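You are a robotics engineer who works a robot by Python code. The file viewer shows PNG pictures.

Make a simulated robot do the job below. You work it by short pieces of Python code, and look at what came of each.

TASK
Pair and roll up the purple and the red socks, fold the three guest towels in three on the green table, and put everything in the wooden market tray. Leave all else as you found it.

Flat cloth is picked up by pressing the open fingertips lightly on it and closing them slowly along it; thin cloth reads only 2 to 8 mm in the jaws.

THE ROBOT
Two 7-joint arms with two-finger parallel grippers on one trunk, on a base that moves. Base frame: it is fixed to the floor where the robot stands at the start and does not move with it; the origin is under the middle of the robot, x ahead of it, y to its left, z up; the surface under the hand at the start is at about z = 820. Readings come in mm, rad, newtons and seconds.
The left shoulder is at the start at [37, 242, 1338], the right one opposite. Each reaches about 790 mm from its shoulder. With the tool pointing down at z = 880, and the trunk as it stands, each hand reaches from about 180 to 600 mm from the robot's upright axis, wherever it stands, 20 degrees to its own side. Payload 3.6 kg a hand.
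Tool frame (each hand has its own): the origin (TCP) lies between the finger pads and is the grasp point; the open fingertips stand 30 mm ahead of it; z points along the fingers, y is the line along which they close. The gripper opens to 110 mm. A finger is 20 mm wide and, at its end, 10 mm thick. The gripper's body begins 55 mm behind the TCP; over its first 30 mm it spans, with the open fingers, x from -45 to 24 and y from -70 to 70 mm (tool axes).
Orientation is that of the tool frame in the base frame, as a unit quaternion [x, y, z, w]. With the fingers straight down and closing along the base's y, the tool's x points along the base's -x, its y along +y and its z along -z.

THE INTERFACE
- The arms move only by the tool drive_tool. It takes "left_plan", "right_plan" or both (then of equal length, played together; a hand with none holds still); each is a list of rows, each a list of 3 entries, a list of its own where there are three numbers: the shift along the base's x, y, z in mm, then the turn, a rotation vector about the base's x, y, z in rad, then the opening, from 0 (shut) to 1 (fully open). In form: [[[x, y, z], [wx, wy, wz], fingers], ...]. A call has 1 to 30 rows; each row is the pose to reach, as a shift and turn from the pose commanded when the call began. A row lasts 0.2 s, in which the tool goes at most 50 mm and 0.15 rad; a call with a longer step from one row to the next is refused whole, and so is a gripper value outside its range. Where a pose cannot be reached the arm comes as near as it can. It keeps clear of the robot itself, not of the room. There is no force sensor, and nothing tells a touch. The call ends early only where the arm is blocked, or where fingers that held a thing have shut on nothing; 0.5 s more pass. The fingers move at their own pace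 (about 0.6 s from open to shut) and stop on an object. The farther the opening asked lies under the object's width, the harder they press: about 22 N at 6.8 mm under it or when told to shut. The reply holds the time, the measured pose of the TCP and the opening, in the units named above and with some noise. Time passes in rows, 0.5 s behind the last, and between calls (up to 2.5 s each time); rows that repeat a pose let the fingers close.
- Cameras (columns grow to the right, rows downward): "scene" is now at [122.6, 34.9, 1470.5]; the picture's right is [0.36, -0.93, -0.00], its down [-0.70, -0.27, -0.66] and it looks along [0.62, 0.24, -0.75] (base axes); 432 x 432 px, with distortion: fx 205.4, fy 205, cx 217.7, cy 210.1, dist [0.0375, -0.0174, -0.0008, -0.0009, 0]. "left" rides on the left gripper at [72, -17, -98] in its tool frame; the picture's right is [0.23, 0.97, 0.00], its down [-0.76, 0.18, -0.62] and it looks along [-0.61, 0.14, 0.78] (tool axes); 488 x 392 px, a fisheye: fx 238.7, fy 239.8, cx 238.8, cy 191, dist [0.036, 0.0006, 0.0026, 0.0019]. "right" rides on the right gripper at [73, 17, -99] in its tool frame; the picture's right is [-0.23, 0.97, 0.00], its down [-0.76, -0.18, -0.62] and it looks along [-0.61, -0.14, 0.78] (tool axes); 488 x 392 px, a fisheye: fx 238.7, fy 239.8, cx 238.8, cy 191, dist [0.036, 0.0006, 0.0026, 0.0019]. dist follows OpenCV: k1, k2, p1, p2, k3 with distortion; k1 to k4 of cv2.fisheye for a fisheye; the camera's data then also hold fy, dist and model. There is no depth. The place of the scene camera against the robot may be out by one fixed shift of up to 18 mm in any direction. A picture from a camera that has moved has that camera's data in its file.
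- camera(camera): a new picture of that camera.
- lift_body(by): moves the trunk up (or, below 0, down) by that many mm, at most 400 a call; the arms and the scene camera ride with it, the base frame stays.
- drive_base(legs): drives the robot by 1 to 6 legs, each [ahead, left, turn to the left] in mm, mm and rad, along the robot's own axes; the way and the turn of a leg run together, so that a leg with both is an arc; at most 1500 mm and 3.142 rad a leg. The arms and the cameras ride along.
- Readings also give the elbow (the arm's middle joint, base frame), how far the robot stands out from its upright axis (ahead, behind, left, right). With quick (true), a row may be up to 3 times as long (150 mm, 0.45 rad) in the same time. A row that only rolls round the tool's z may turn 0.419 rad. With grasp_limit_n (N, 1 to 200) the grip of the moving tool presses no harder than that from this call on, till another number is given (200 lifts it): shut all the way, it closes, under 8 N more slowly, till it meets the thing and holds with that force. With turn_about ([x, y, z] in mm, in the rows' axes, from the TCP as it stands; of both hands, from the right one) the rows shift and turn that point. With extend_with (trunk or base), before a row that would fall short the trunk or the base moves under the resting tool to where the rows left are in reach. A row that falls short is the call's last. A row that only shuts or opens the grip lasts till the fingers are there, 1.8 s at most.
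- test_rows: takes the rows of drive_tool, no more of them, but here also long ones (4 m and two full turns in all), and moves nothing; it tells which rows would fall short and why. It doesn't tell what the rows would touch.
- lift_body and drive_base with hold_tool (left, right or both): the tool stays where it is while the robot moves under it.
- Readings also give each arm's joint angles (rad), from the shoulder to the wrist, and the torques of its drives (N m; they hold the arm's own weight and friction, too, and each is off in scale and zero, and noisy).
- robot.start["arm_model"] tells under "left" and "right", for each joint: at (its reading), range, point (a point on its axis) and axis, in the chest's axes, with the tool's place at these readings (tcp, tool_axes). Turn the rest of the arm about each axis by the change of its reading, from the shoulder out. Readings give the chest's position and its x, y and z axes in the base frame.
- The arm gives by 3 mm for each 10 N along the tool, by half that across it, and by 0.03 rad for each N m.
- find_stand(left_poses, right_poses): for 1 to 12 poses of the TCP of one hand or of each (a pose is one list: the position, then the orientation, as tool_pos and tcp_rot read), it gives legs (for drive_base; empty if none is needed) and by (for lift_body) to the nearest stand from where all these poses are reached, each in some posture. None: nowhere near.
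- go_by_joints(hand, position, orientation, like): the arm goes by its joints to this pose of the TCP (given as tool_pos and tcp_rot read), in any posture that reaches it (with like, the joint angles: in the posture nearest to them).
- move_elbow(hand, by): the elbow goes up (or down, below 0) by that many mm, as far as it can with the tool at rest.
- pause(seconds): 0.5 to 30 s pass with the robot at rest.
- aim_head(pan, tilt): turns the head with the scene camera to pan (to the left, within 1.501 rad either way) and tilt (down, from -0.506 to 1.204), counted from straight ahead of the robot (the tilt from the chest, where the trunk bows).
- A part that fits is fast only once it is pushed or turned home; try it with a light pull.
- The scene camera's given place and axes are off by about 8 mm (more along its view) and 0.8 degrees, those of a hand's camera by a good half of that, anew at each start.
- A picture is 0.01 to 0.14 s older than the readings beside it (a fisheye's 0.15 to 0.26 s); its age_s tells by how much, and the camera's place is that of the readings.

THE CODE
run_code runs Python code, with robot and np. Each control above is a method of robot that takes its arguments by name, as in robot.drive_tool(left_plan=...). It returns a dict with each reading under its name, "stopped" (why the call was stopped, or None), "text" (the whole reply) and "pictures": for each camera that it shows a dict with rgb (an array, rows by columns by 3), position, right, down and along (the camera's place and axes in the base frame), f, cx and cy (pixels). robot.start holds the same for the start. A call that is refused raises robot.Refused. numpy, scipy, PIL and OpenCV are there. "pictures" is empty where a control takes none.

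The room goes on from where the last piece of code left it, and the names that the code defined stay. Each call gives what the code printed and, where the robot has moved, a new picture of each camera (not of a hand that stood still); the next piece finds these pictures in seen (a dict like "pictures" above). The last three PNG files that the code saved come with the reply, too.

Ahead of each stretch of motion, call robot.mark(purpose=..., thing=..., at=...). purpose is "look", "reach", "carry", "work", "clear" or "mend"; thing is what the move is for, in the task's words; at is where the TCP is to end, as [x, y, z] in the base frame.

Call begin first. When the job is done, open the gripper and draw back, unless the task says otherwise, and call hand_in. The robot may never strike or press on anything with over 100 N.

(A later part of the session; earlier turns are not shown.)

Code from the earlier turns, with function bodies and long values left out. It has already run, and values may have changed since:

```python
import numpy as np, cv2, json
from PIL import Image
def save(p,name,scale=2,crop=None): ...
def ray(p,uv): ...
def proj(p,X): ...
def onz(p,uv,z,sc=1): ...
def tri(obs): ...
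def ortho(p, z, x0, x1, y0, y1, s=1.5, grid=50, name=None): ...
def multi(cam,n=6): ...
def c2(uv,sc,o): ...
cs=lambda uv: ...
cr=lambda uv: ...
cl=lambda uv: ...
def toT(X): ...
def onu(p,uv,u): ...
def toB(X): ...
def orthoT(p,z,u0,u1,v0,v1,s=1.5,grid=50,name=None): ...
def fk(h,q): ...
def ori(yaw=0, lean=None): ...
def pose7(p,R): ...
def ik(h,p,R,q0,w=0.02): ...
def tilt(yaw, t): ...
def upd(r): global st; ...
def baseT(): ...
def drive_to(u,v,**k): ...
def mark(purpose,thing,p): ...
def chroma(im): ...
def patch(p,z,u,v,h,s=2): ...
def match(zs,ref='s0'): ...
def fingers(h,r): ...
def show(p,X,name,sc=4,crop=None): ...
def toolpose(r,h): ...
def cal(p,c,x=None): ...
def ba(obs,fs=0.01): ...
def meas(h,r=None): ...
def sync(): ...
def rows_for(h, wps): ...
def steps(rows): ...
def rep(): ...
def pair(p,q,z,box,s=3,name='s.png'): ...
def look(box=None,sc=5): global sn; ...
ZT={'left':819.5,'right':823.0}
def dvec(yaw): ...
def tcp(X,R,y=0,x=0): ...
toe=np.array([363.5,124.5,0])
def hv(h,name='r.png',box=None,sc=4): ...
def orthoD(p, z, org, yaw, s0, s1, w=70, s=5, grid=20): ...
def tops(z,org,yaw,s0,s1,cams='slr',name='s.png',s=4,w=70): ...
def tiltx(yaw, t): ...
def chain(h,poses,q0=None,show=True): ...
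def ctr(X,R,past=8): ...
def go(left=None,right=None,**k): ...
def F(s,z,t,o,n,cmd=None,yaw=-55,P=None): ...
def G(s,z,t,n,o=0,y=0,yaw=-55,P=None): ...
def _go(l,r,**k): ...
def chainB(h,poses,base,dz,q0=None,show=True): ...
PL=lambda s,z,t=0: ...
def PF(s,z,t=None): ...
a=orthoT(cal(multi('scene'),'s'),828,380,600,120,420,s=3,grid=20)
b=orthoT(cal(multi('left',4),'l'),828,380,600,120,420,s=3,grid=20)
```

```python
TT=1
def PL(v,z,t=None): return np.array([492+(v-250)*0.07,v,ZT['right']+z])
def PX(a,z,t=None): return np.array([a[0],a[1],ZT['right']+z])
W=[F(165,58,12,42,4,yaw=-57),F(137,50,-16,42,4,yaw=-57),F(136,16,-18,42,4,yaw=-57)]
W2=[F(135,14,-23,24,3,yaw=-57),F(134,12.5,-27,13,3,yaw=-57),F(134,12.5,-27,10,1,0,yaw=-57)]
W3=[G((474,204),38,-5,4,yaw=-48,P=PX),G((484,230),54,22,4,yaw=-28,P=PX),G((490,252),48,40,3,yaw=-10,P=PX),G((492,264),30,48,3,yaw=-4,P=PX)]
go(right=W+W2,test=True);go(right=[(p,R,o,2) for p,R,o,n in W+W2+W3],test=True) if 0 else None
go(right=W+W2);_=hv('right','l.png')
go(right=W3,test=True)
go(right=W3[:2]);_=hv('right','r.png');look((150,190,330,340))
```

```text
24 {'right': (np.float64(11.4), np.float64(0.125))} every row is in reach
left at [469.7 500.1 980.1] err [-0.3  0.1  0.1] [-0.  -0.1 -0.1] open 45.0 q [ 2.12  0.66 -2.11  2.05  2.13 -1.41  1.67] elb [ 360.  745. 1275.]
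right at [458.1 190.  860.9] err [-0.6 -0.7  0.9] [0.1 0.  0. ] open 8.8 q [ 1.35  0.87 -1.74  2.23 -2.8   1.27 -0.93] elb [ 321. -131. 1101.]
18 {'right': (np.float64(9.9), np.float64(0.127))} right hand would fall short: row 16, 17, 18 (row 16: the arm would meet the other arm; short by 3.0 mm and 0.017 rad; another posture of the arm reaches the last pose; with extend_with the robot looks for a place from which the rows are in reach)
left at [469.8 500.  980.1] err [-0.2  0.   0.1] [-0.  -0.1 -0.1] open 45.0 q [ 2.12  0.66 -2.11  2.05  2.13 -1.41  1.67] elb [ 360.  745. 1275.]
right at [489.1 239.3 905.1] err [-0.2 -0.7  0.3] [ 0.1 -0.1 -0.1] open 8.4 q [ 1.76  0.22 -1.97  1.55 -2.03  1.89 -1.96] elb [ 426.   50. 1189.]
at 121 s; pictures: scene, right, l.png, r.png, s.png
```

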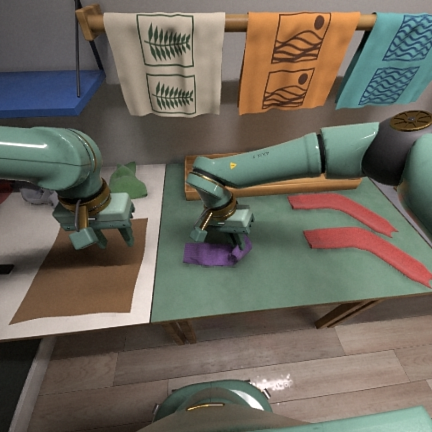

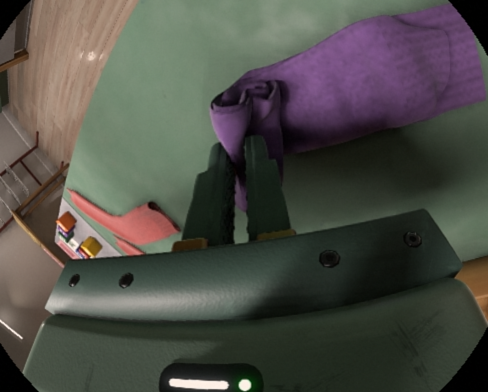

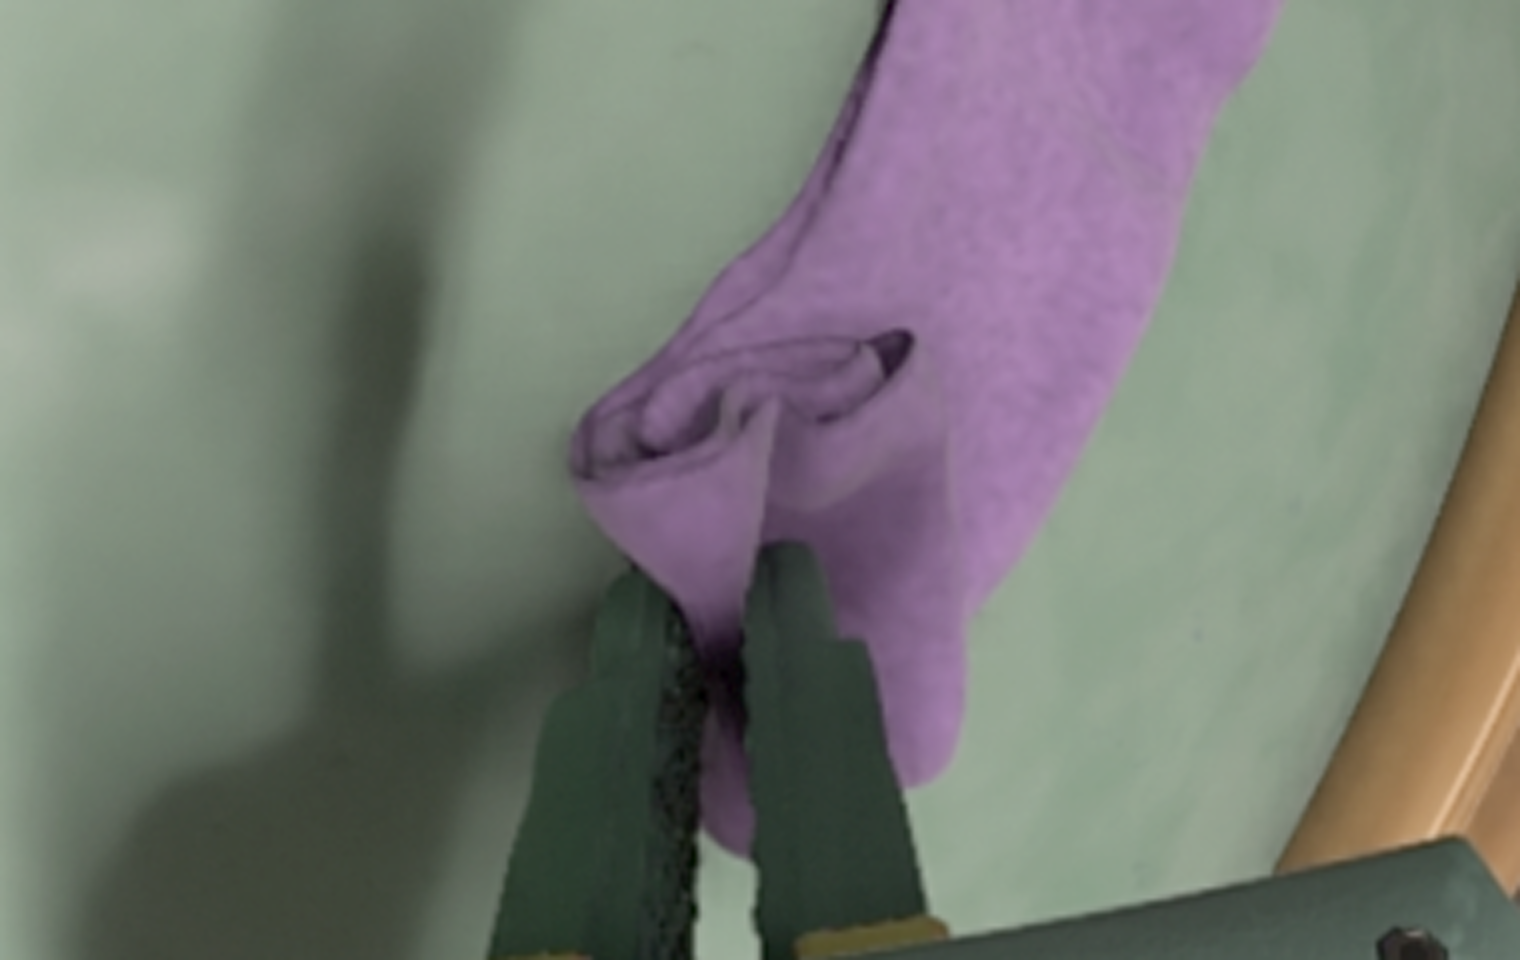

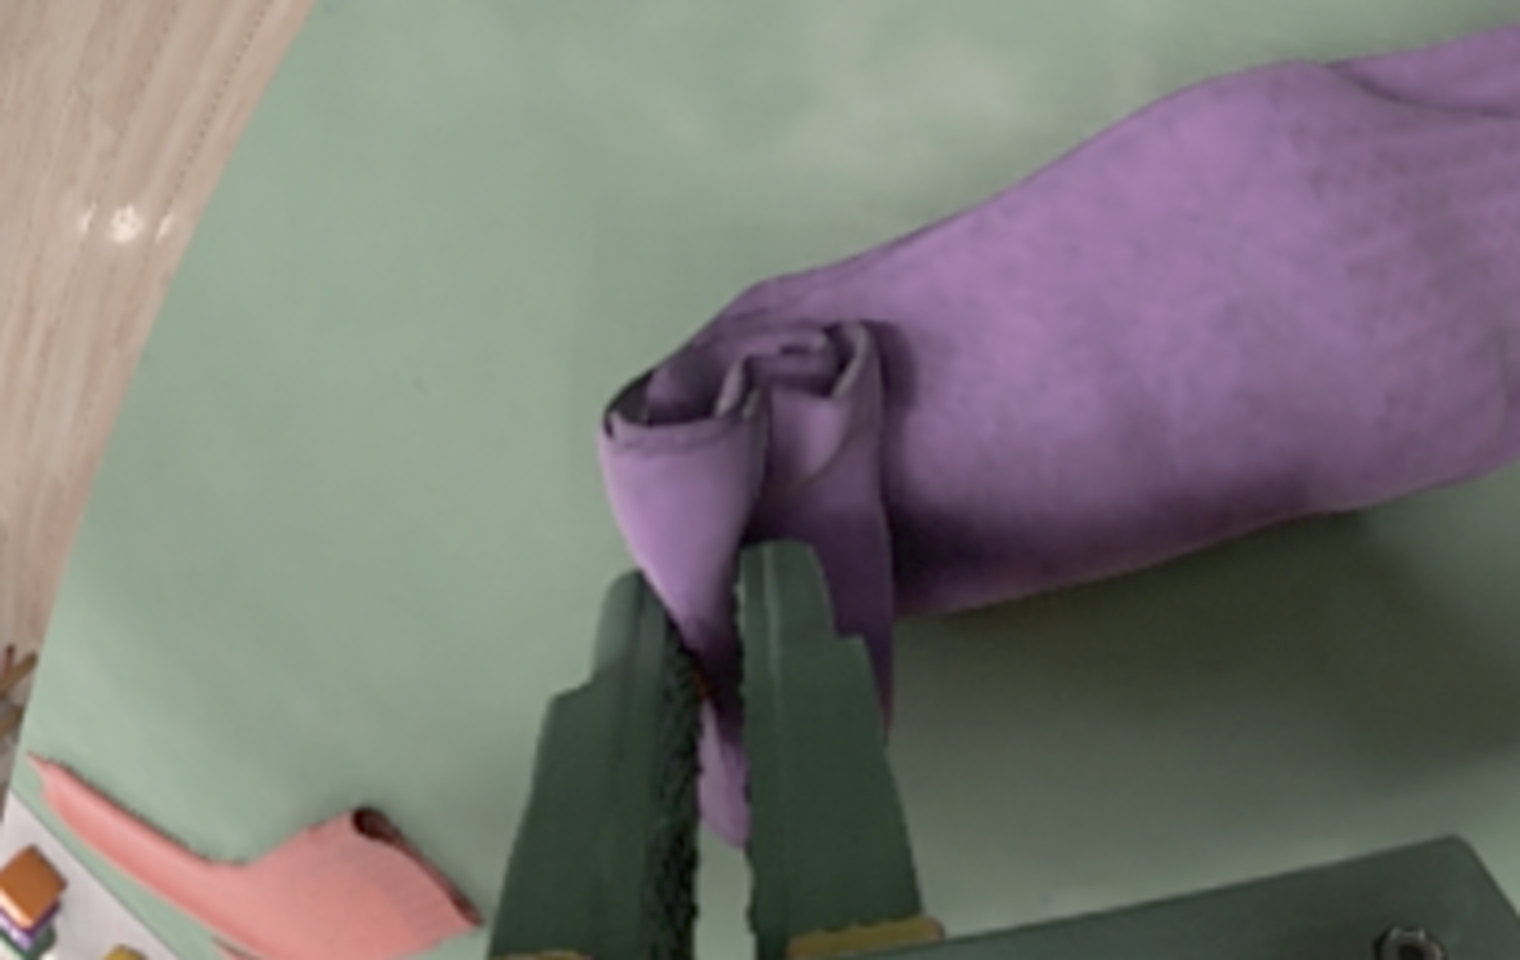

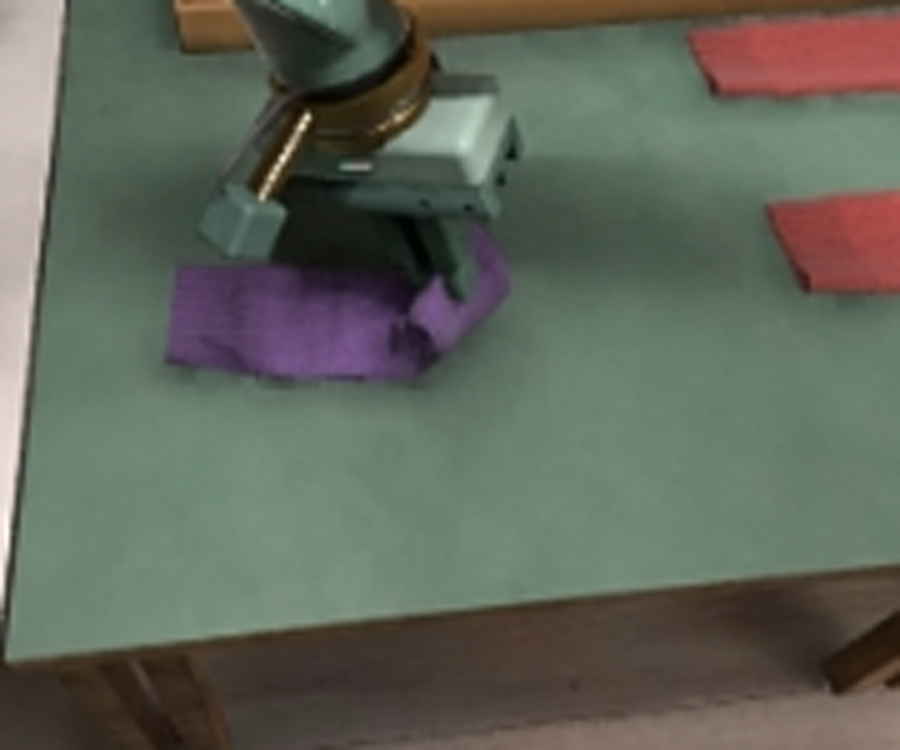

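```python
W4=[G((490,254),49,39,3,yaw=-10,P=PX),G((492,268),29,48,3,yaw=-4,P=PX),G((492,270),29,48,2,26,12,yaw=-4,P=PX),G((493,298),36,45,3,30,14,yaw=-4,P=PX),G((493,300),56,32,2,34,16,yaw=-4,P=PX)]
L4=[([440,650,1000],None,45,5)]
go(L4,W4,test=True)
go(L4,W4)
p=hv('right','l.png');look((150,190,330,340));tops(843,[492,0],0,180,400,'sr',name='r.png',s=5)
```

```text
16 {'left': (np.float64(37.1), np.float64(0.0)), 'right': (np.float64(12.9), np.float64(0.144))} every row is in reach
left at [439.6 650.6 999.6] err [-0.4  0.6 -0.4] [-0.   0.  -0.1] open 45.0 q [ 2.23  1.19 -2.15  2.17  2.17 -1.68  1.41] elb [ 242.  854. 1239.]
right at [493.2 302.2 913.7] err [ 0.1 -0.1  0.8] [ 0.2 -0.2 -0. ] open 34.6 q [ 1.78 -0.1  -2.02  1.34 -2.17  2.09 -2.38] elb [ 424.  147. 1191.]
at 124 s; pictures: scene, right, left, l.png, s.png, r.png
```

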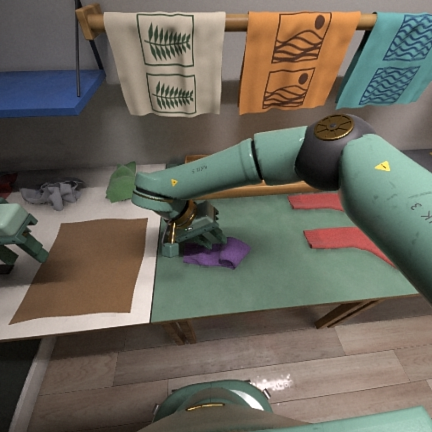

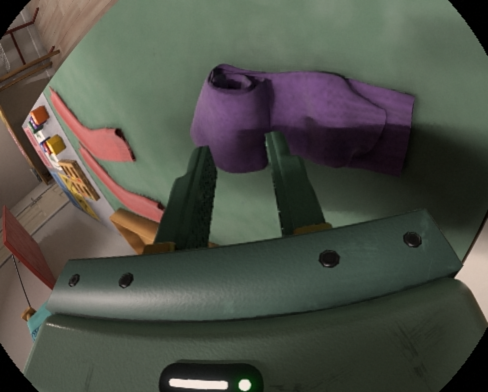

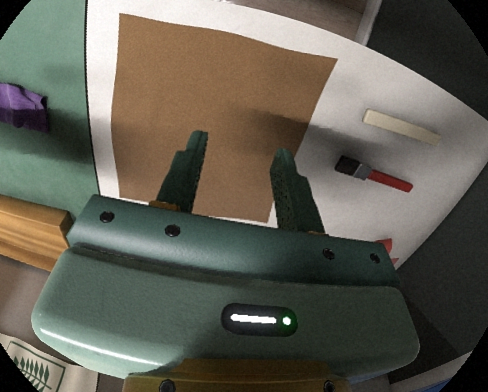

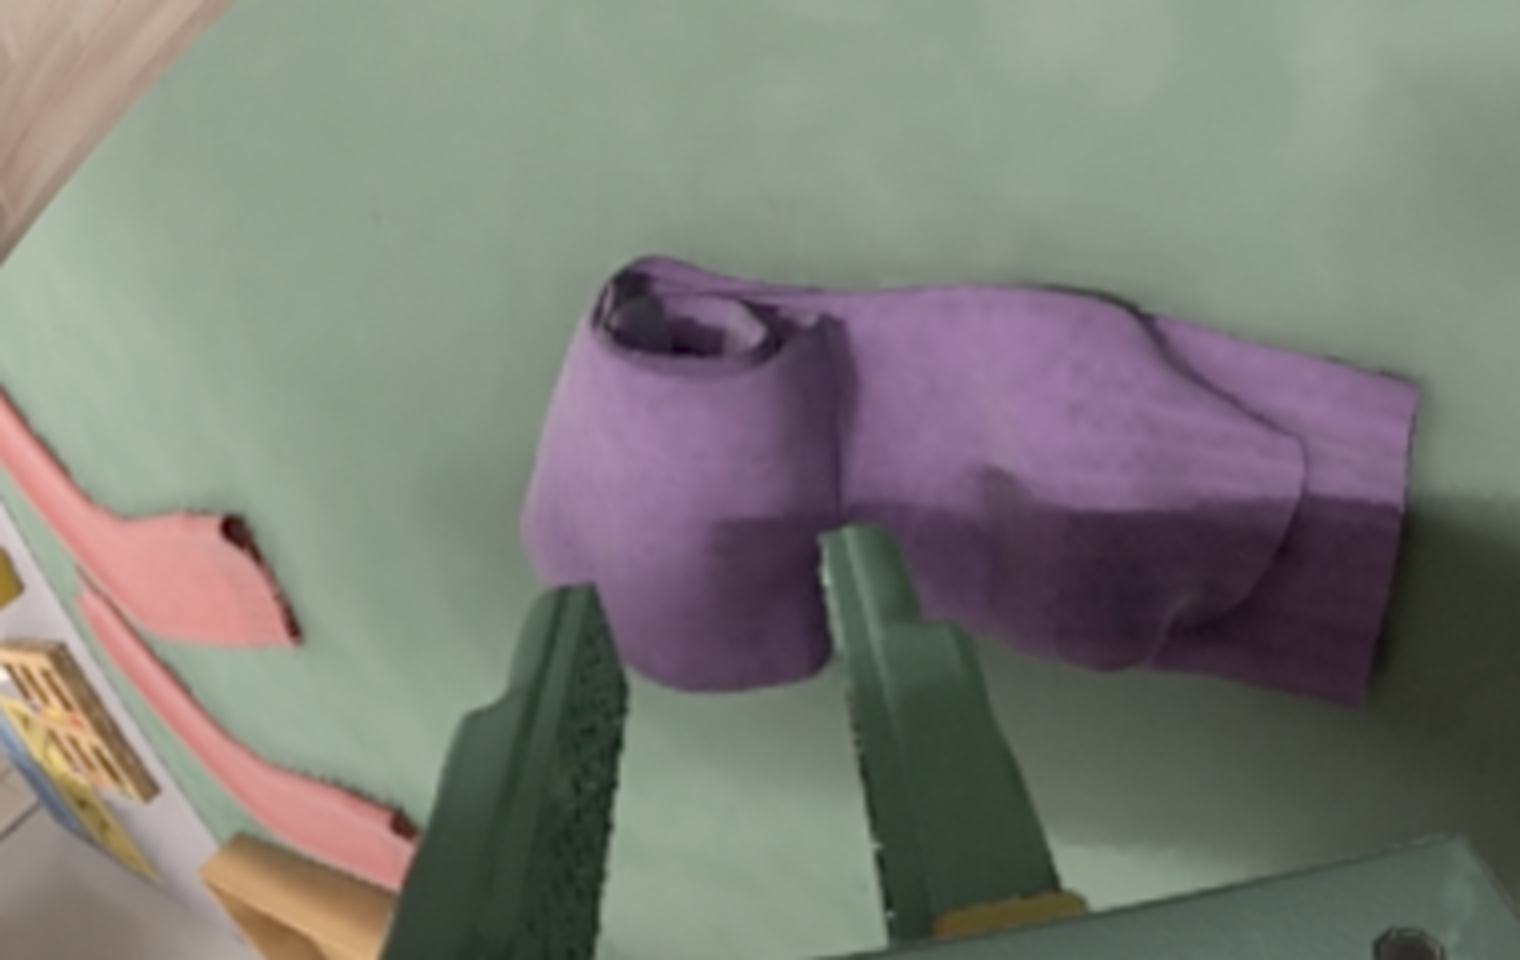

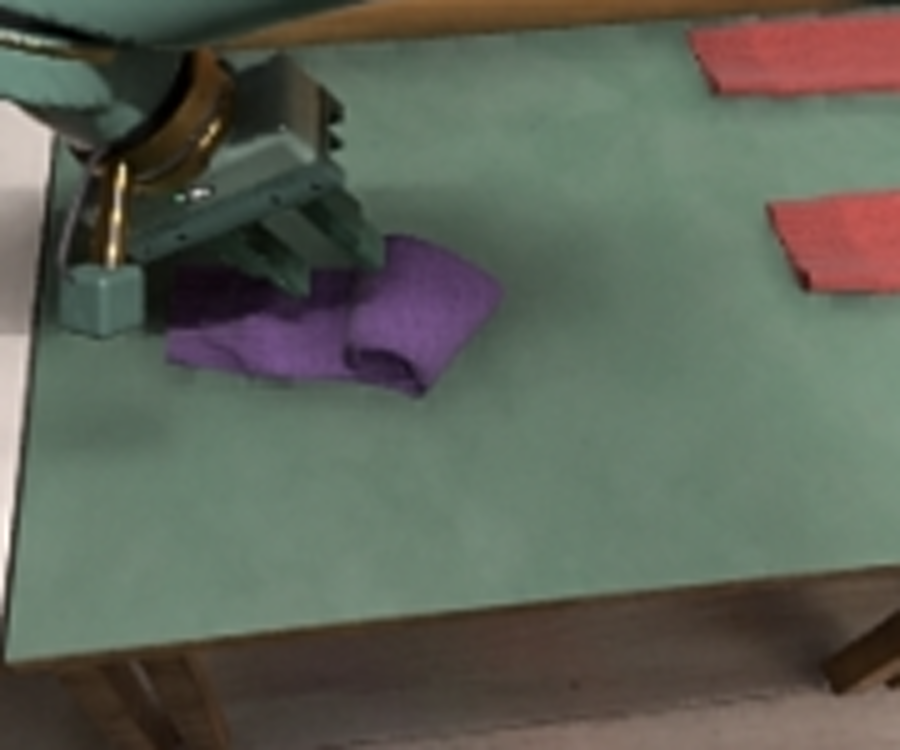

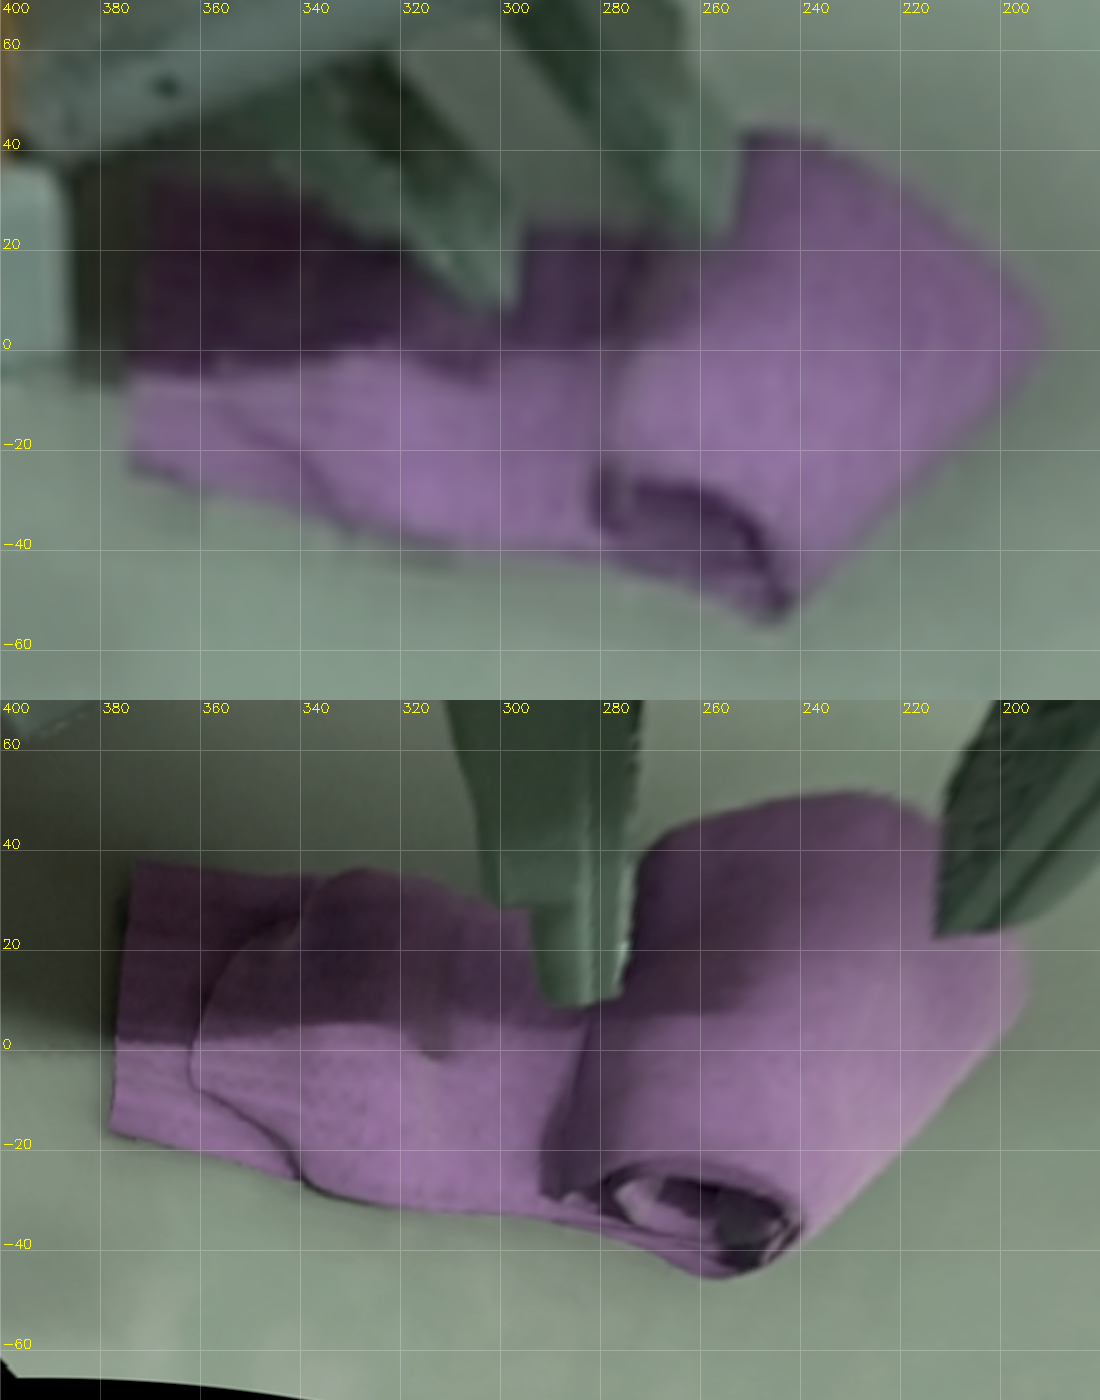

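```python
def scoop(X,yaw,zf,o,t0=-19,t1=-28,oe=13,zh=62):
    d=dvec(yaw)[:2];X=np.array(X,float)
    return [F(X+d*2,zh,t0+2,o,5,yaw=yaw,P=PX),F(X,zf,t0,o,4,yaw=yaw,P=PX),F(X-d,zf-2,(t0+t1)/2,(o+oe)/2,3,yaw=yaw,P=PX),F(X-2*d,zf-4,t1,oe+2,3,yaw=yaw,P=PX),F(X-2*d,zf-4,t1,oe,1,0,yaw=yaw,P=PX)]
W=scoop((495,244),-20,20,50,-19,-29,15,64)
for back in (0,40):
    W5=[G((495,246-back*.4),46,-6,4,yaw=-16,P=PX),G((496,278-back),64,18,4,yaw=-9,P=PX),G((498,318-back),56,37,3,yaw=-5,P=PX),G((499,338-back),33,46,3,yaw=-4,P=PX),G((501,366-back),42,40,3,32,15,yaw=-4,P=PX)]
    go(right=[(p,R,o,2) for p,R,o,n in W[:2]+W5],test=True)
```

```text
Traceback (most recent call last):
  File "code46", line 8, in <module>
    go(right=[(p,R,o,2) for p,R,o,n in W[:2]+W5],test=True)
    ~~^^^^^^^^^^^^^^^^^^^^^^^^^^^^^^^^^^^^^^^^^^^^^^^^^^^^^
  File "code26", line 8, in go
    return _go(l,r,**k)
  File "code33", line 5, in _go
    res=_go0(l,r,**k)
  File "code13", line 31, in go
    print(n,{h:steps(r) for h,r in pl.items()},robot.test_rows(**a)['text']);return
                                               ~~~~~~~~~~~~~~~^^^^^
Refused: the rows must be a list of 1 to 30 entries
at 124 s; pictures: none, as the robot has not moved
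```

```python
def test(left=None,right=None):
    a={}
    for h,w in(('left',left),('right',right)):
        if w: a[h+'_plan']=rows_for(h,[(p,R,o,1) for p,R,o,n in w])
    if len(a)==2:
        n=max(map(len,a.values()))
        for k in a: a[k]+=[a[k][-1]]*(n-len(a[k]))
    print(robot.test_rows(**a)['text'])
for back in (0,40):
    W5=[G((495,246-back*.4),46,-6,4,yaw=-16,P=PX),G((496,278-back),64,18,4,yaw=-9,P=PX),G((498,318-back),56,37,3,yaw=-5,P=PX),G((499,338-back),33,46,3,yaw=-4,P=PX),G((501,366-back),42,40,3,32,15,yaw=-4,P=PX)]
    test(right=W+W5)
```

```text
right hand would fall short: row 9, 10 (row 9: joint 2 at its end (1 is at the shoulder); short by 13.0 mm and 0.052 rad; the last pose is in reach with the trunk moved by -100.0 mm; with extend_with the robot looks for a place from which the rows are in reach)
every row is in reach
at 124 s; pictures: scene
```

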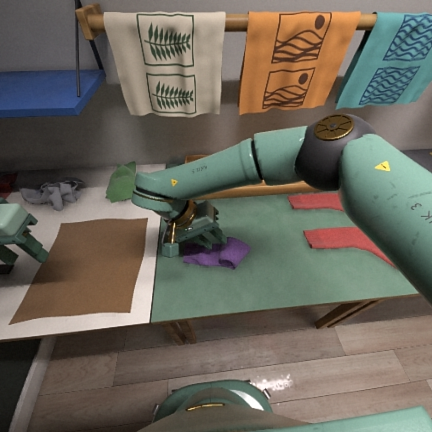

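```python
W5=[G((494,226),44,-14,3,yaw=-17,P=PX),G((494,216),62,2,3,yaw=-10,P=PX),G((496,254),66,22,4,yaw=-7,P=PX),G((498,290),56,38,3,yaw=-5,P=PX),G((499,308),33,46,3,yaw=-4,P=PX)]
W6=[G((499,310),33,46,2,32,15,yaw=-4,P=PX),G((500,334),42,40,3,36,17,yaw=-4,P=PX),G((500,332),66,26,3,40,19,yaw=-4,P=PX)]
test(right=W+W5+W6)
go(right=W);_=hv('right','l.png')
go(right=W5[:3]);_=hv('right','r.png');look((150,190,330,340))
```

```text
every row is in reach
left at [439.5 650.2 999.9] err [-0.5  0.2 -0.1] [-0.   0.  -0.1] open 45.0 q [ 2.23  1.19 -2.15  2.17  2.17 -1.67  1.41] elb [ 242.  854. 1240.]
right at [487.2 222.1 862.7] err [ 0.1 -0.1  1.1] [-0.2  0.1  0. ] open 8.7 q [ 1.22  0.82 -1.49  1.99 -2.27  1.11 -1.92] elb [ 323. -117. 1076.]
left at [439.6 650.2 999.8] err [-0.4  0.2 -0.2] [-0.   0.  -0.1] open 45.0 q [ 2.23  1.19 -2.15  2.17  2.17 -1.67  1.41] elb [ 242.  854. 1240.]
right at [496.7 265.1 917.3] err [-0.6 -0.1  0.5] [ 0.2 -0.1 -0.1] open 8.2 q [ 1.75  0.15 -1.91  1.55 -2.19  1.97 -2.27] elb [ 428.   72. 1188.]
at 141 s; pictures: scene, right, l.png, r.png, s.png
```

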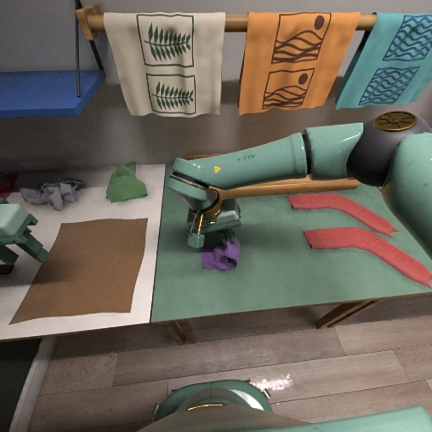

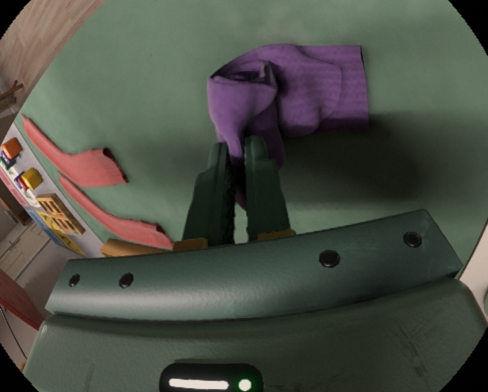

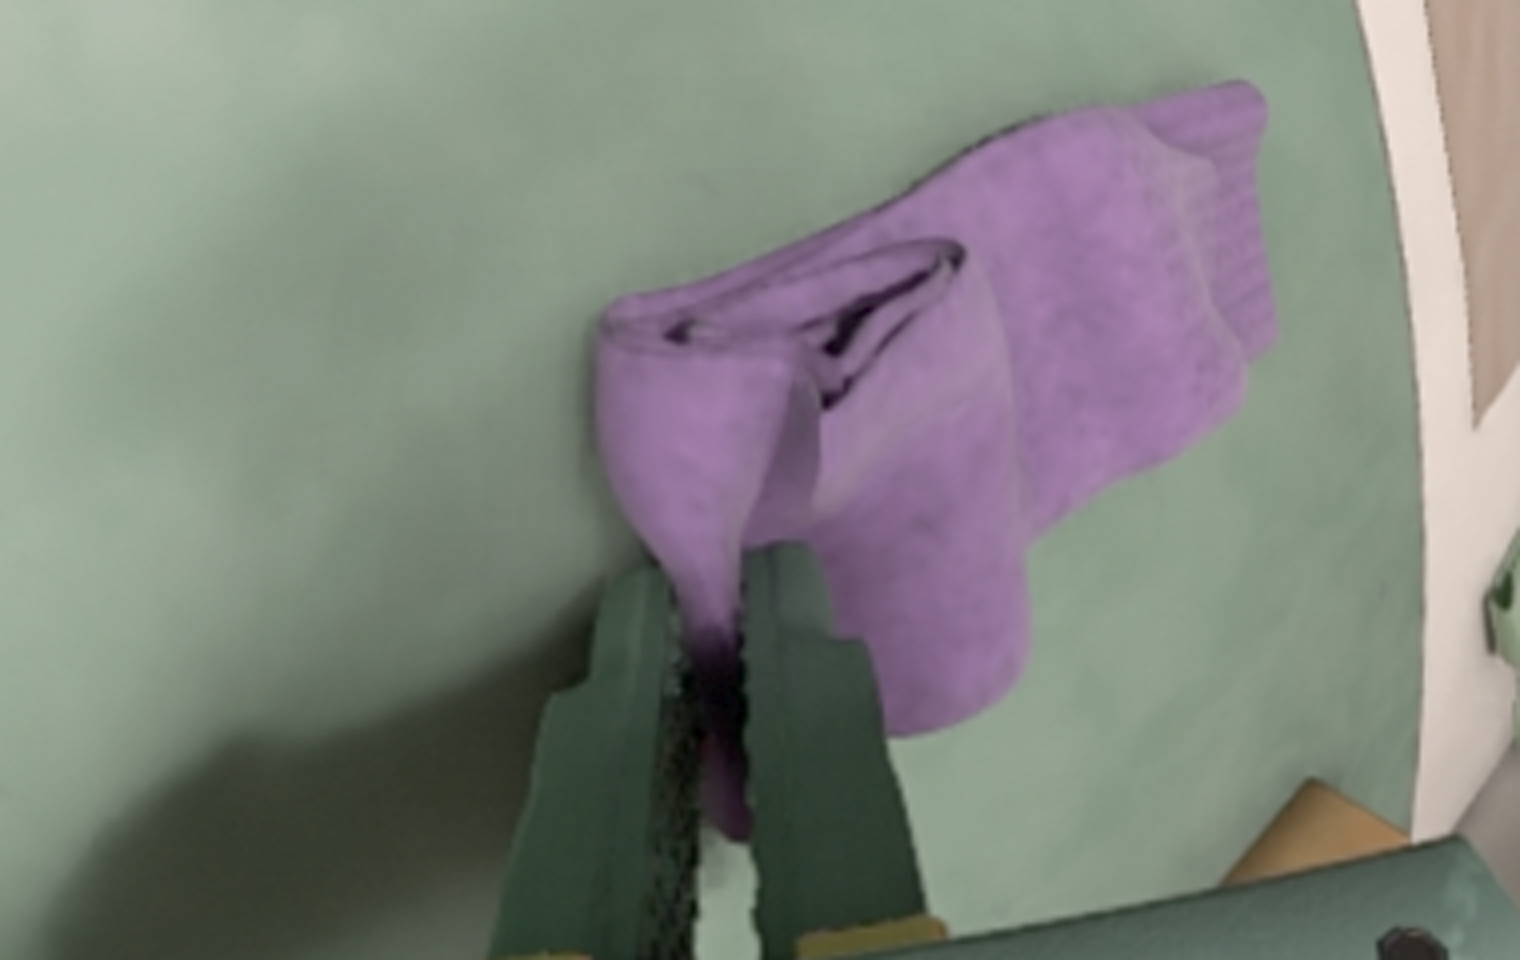

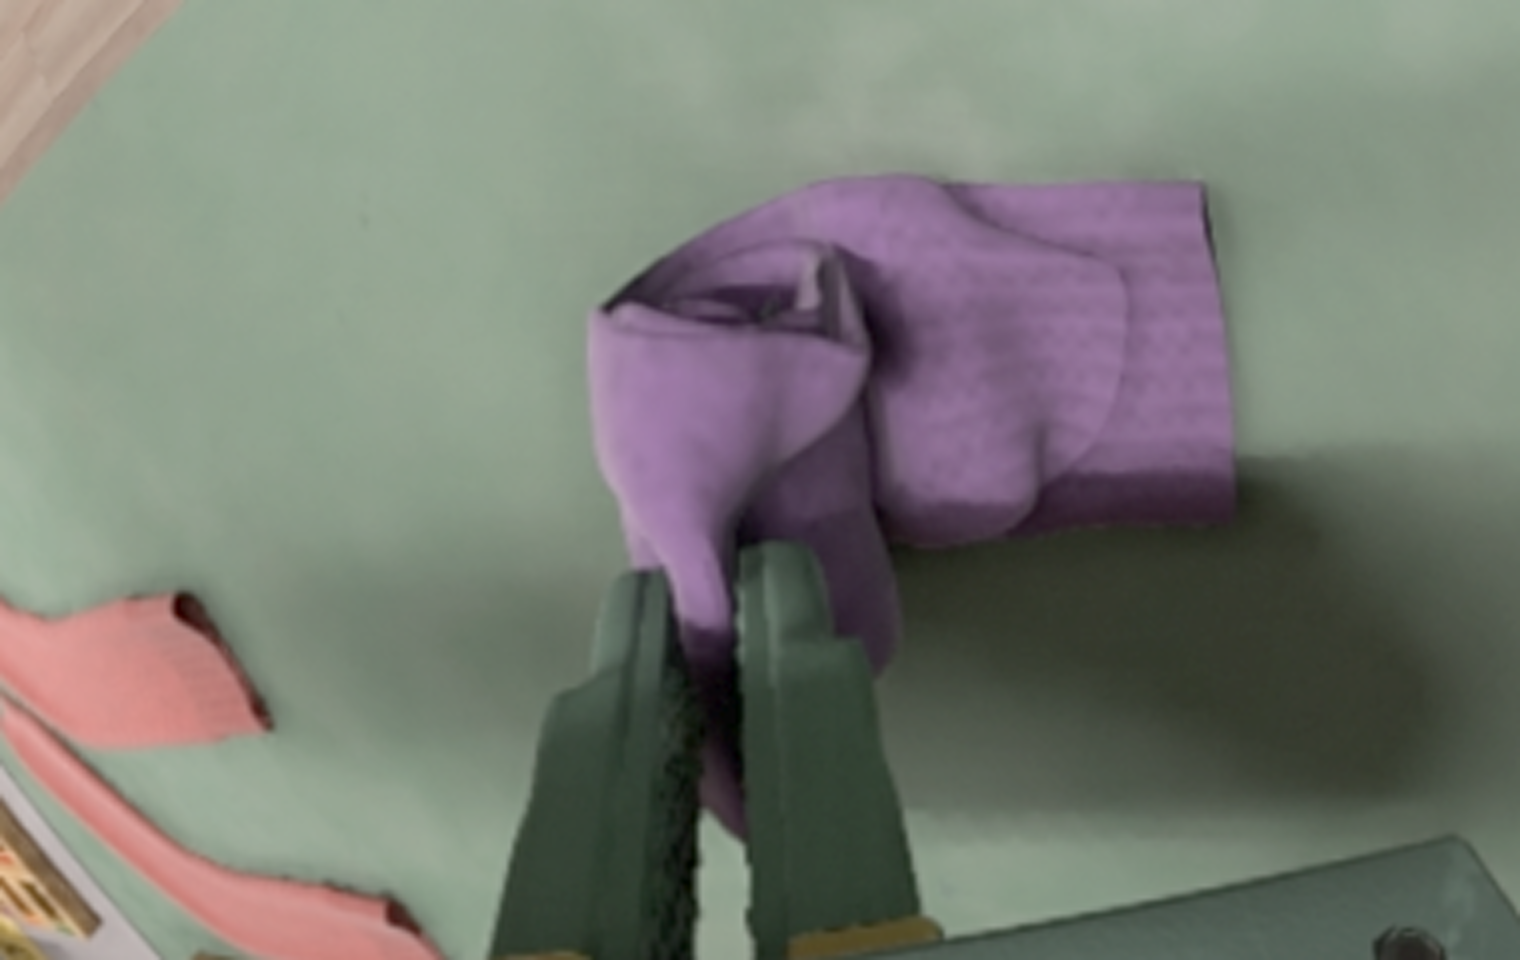

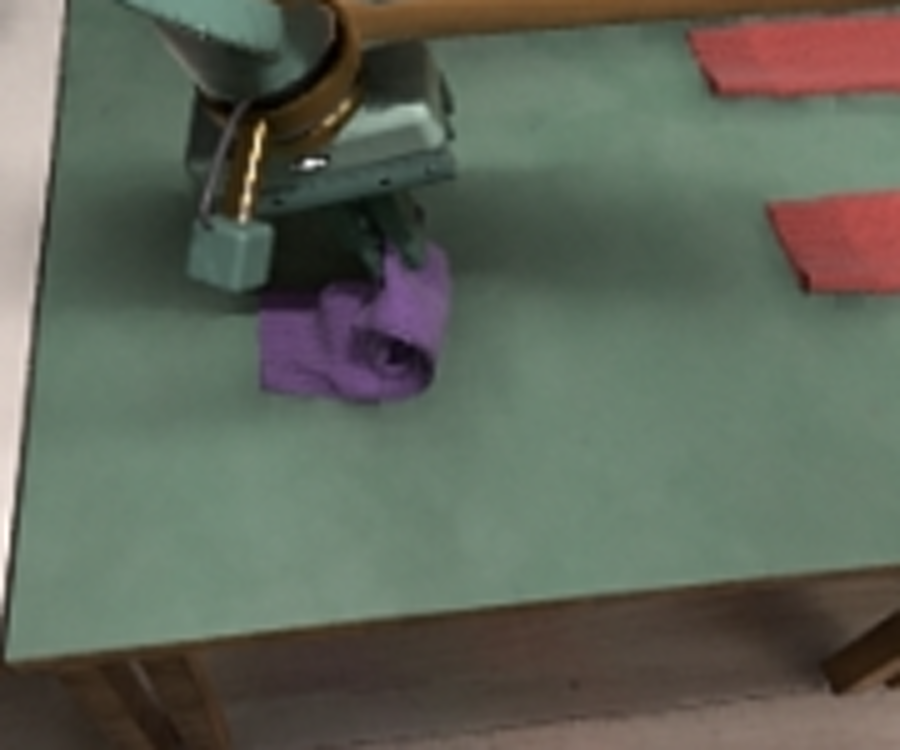

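```python
_=orthoT(cal(multi('right',3),'r'),828,420,560,200,380,s=5,grid=20,name='s.png')
go(right=[G((493,282),54,38,3,yaw=-5,P=PX),G((492,298),33,47,3,yaw=-4,P=PX),G((492,300),33,47,2,32,15,yaw=-4,P=PX),G((493,326),42,41,3,36,17,yaw=-4,P=PX),G((493,326),68,26,3,40,19,yaw=-4,P=PX)])
p=hv('right','l.png');tops(845,[492,0],0,180,400,'sr',name='r.png',s=5)
```

```text
left at [439.6 650.6 999.7] err [-0.4  0.6 -0.3] [-0.   0.  -0.1] open 45.0 q [ 2.23  1.19 -2.15  2.17  2.17 -1.68  1.41] elb [ 242.  854. 1239.]
right at [492.6 322.2 926.4] err [-0.2  0.1  0.1] [ 0.  -0.1 -0.2] open 39.0 q [ 1.76 -0.07 -1.92  1.36 -2.19  2.08 -2.36] elb [ 425.  140. 1190.]
at 145 s; pictures: scene, right, s.png, l.png, r.png
```

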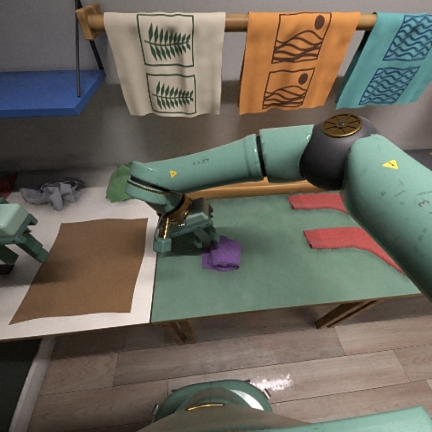

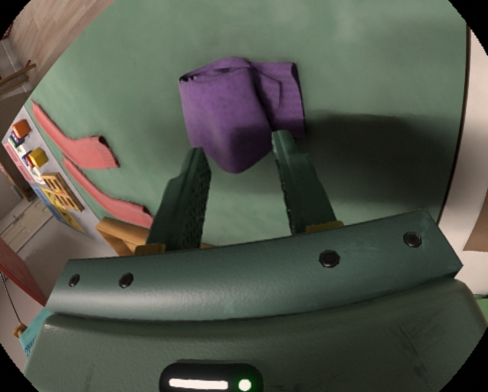

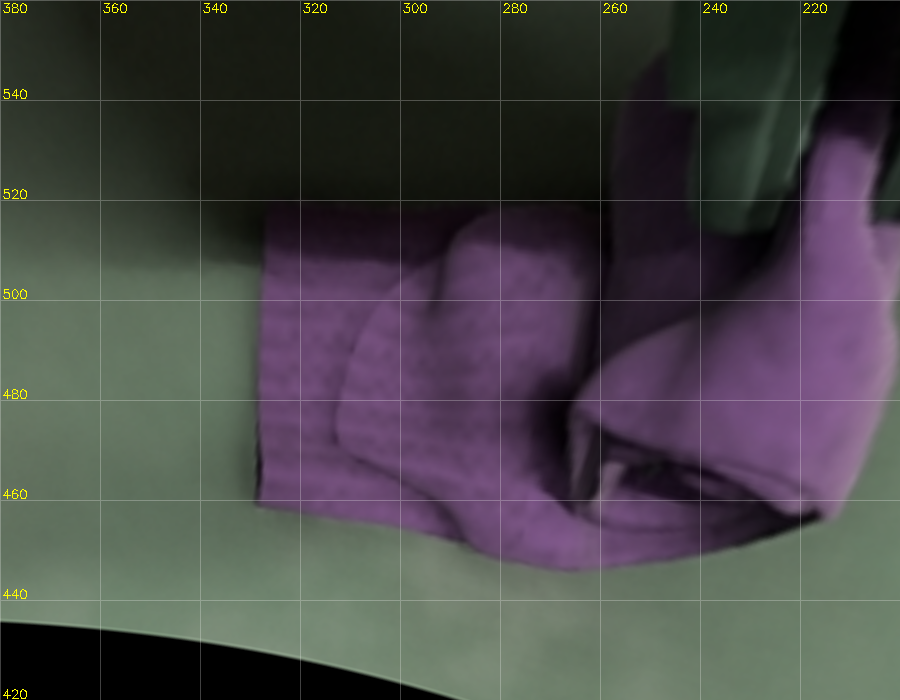

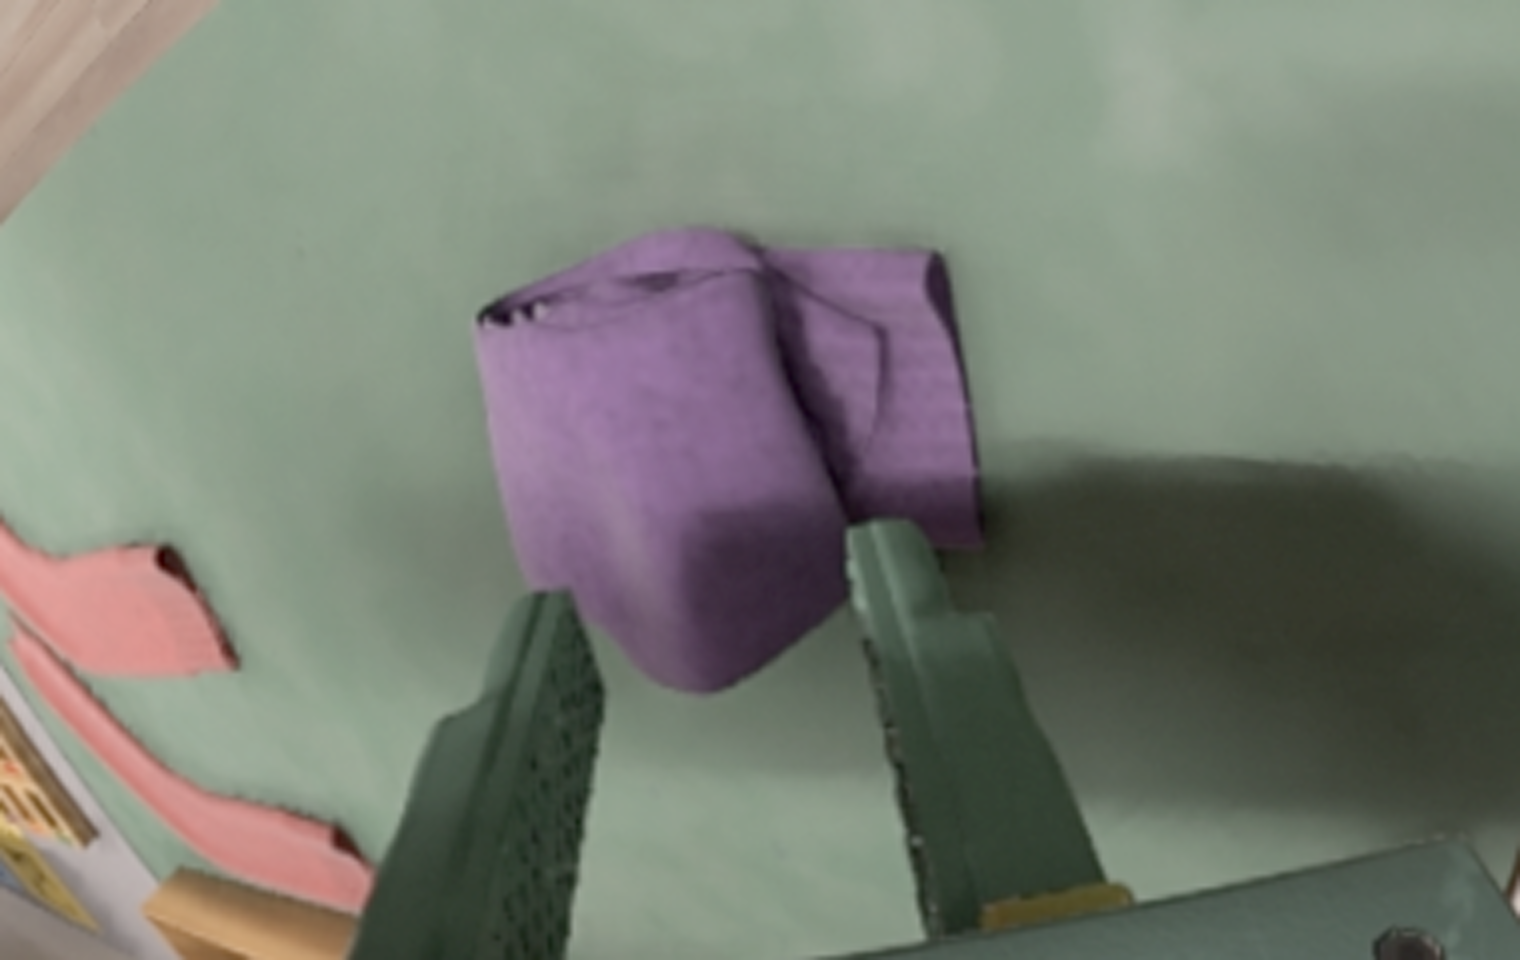

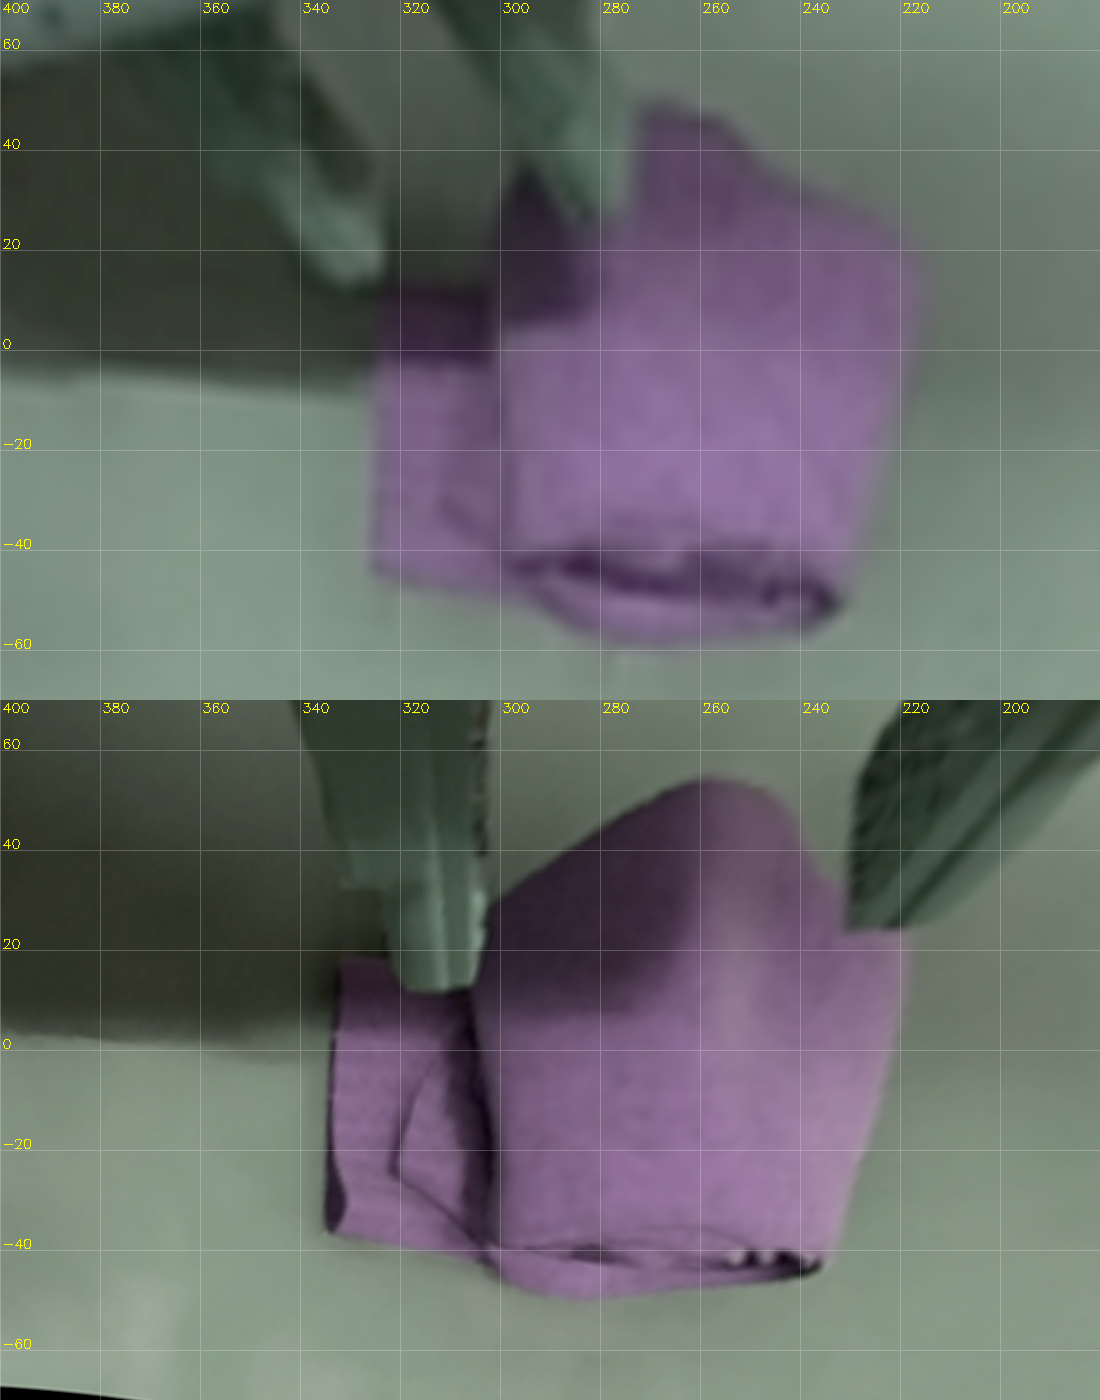

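```python
W=scoop((487,270),-7,23,58,-19,-30,17,62)
yw=16;dP=dvec(yw)[:2];E=np.array([662,125.])
W5=[G((492,262),52,-12,3,yaw=-5,P=PX),G((540,232),80,0,3,yaw=4,P=PX),G((640,150),82,8,5,yaw=14,P=PX),G(E-52*dP,68,14,3,yaw=yw,P=PX)]
W6=[G(E-18*dP,58,32,3,yaw=yw,P=PX),G(E,36,44,3,yaw=yw,P=PX),G(E+2*dP,36,44,2,36,17,yaw=yw,P=PX),G(E+26*dP,46,40,3,40,19,yaw=yw,P=PX),G(E+26*dP,76,24,3,44,19,yaw=yw,P=PX)]
test(right=W+W5+W6);chain('right',[w[:2] for w in W[-1:]+W5+W6])
```

```text
right hand would fall short: row 9, 10 (row 9: joint 7 at its end (1 is at the shoulder); short by 73.0 mm and 0.105 rad; another posture of the arm reaches the last pose; with extend_with the robot looks for a place from which the rows are in reach)
r [484. 246. 864.] [ 1.24  0.75 -1.49  1.91 -2.12  1.12 -2.21] err 0.0 0.0 elbow [ 337. -100. 1074.]
r [491. 256. 904.] [ 1.52  0.57 -1.63  1.87 -2.18  1.49 -2.18] err 0.0 0.0 elbow [ 388.  -53. 1129.]
r [540. 232. 933.] [ 1.7   0.46 -1.74  1.64 -2.11  1.67 -2.52] err 0.0 0.0 elbow [ 408.  -21. 1175.]
r [639. 154. 935.] [ 1.98  0.27 -2.3   1.21 -1.57  1.35 -2.98] err 1.0 0.5 elbow [ 417.   28. 1246.]
r [674.  82. 920.] [ 1.99  0.29 -2.48  1.17 -1.57  1.2  -2.98] err 8.8 4.9 elbow [ 415.   20. 1245.]
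r [663. 123. 906.] [ 1.92  0.04 -2.55  1.05 -1.74  1.41 -2.91] err 0.0 0.0 elbow [ 426.   94. 1224.]
r [656. 145. 881.] [ 1.78 -0.09 -2.55  0.94 -1.98  1.6  -2.86] err 0.0 0.0 elbow [ 426.  135. 1182.]
r [659. 135. 892.] [ 1.82 -0.06 -2.54  0.97 -1.98  1.6  -2.87] err 0.0 0.0 elbow [ 427.  126. 1193.]
r [654. 155. 904.] [ 1.86 -0.05 -2.49  1.01 -1.94  1.6  -2.87] err 0.0 0.0 elbow [ 426.  124. 1206.]
r [656. 145. 934.] [ 1.94  0.14 -2.34  1.11 -1.82  1.51 -2.98] err 0.0 0.0 elbow [ 424.   67. 1234.]
at 145 s; pictures: scene
```

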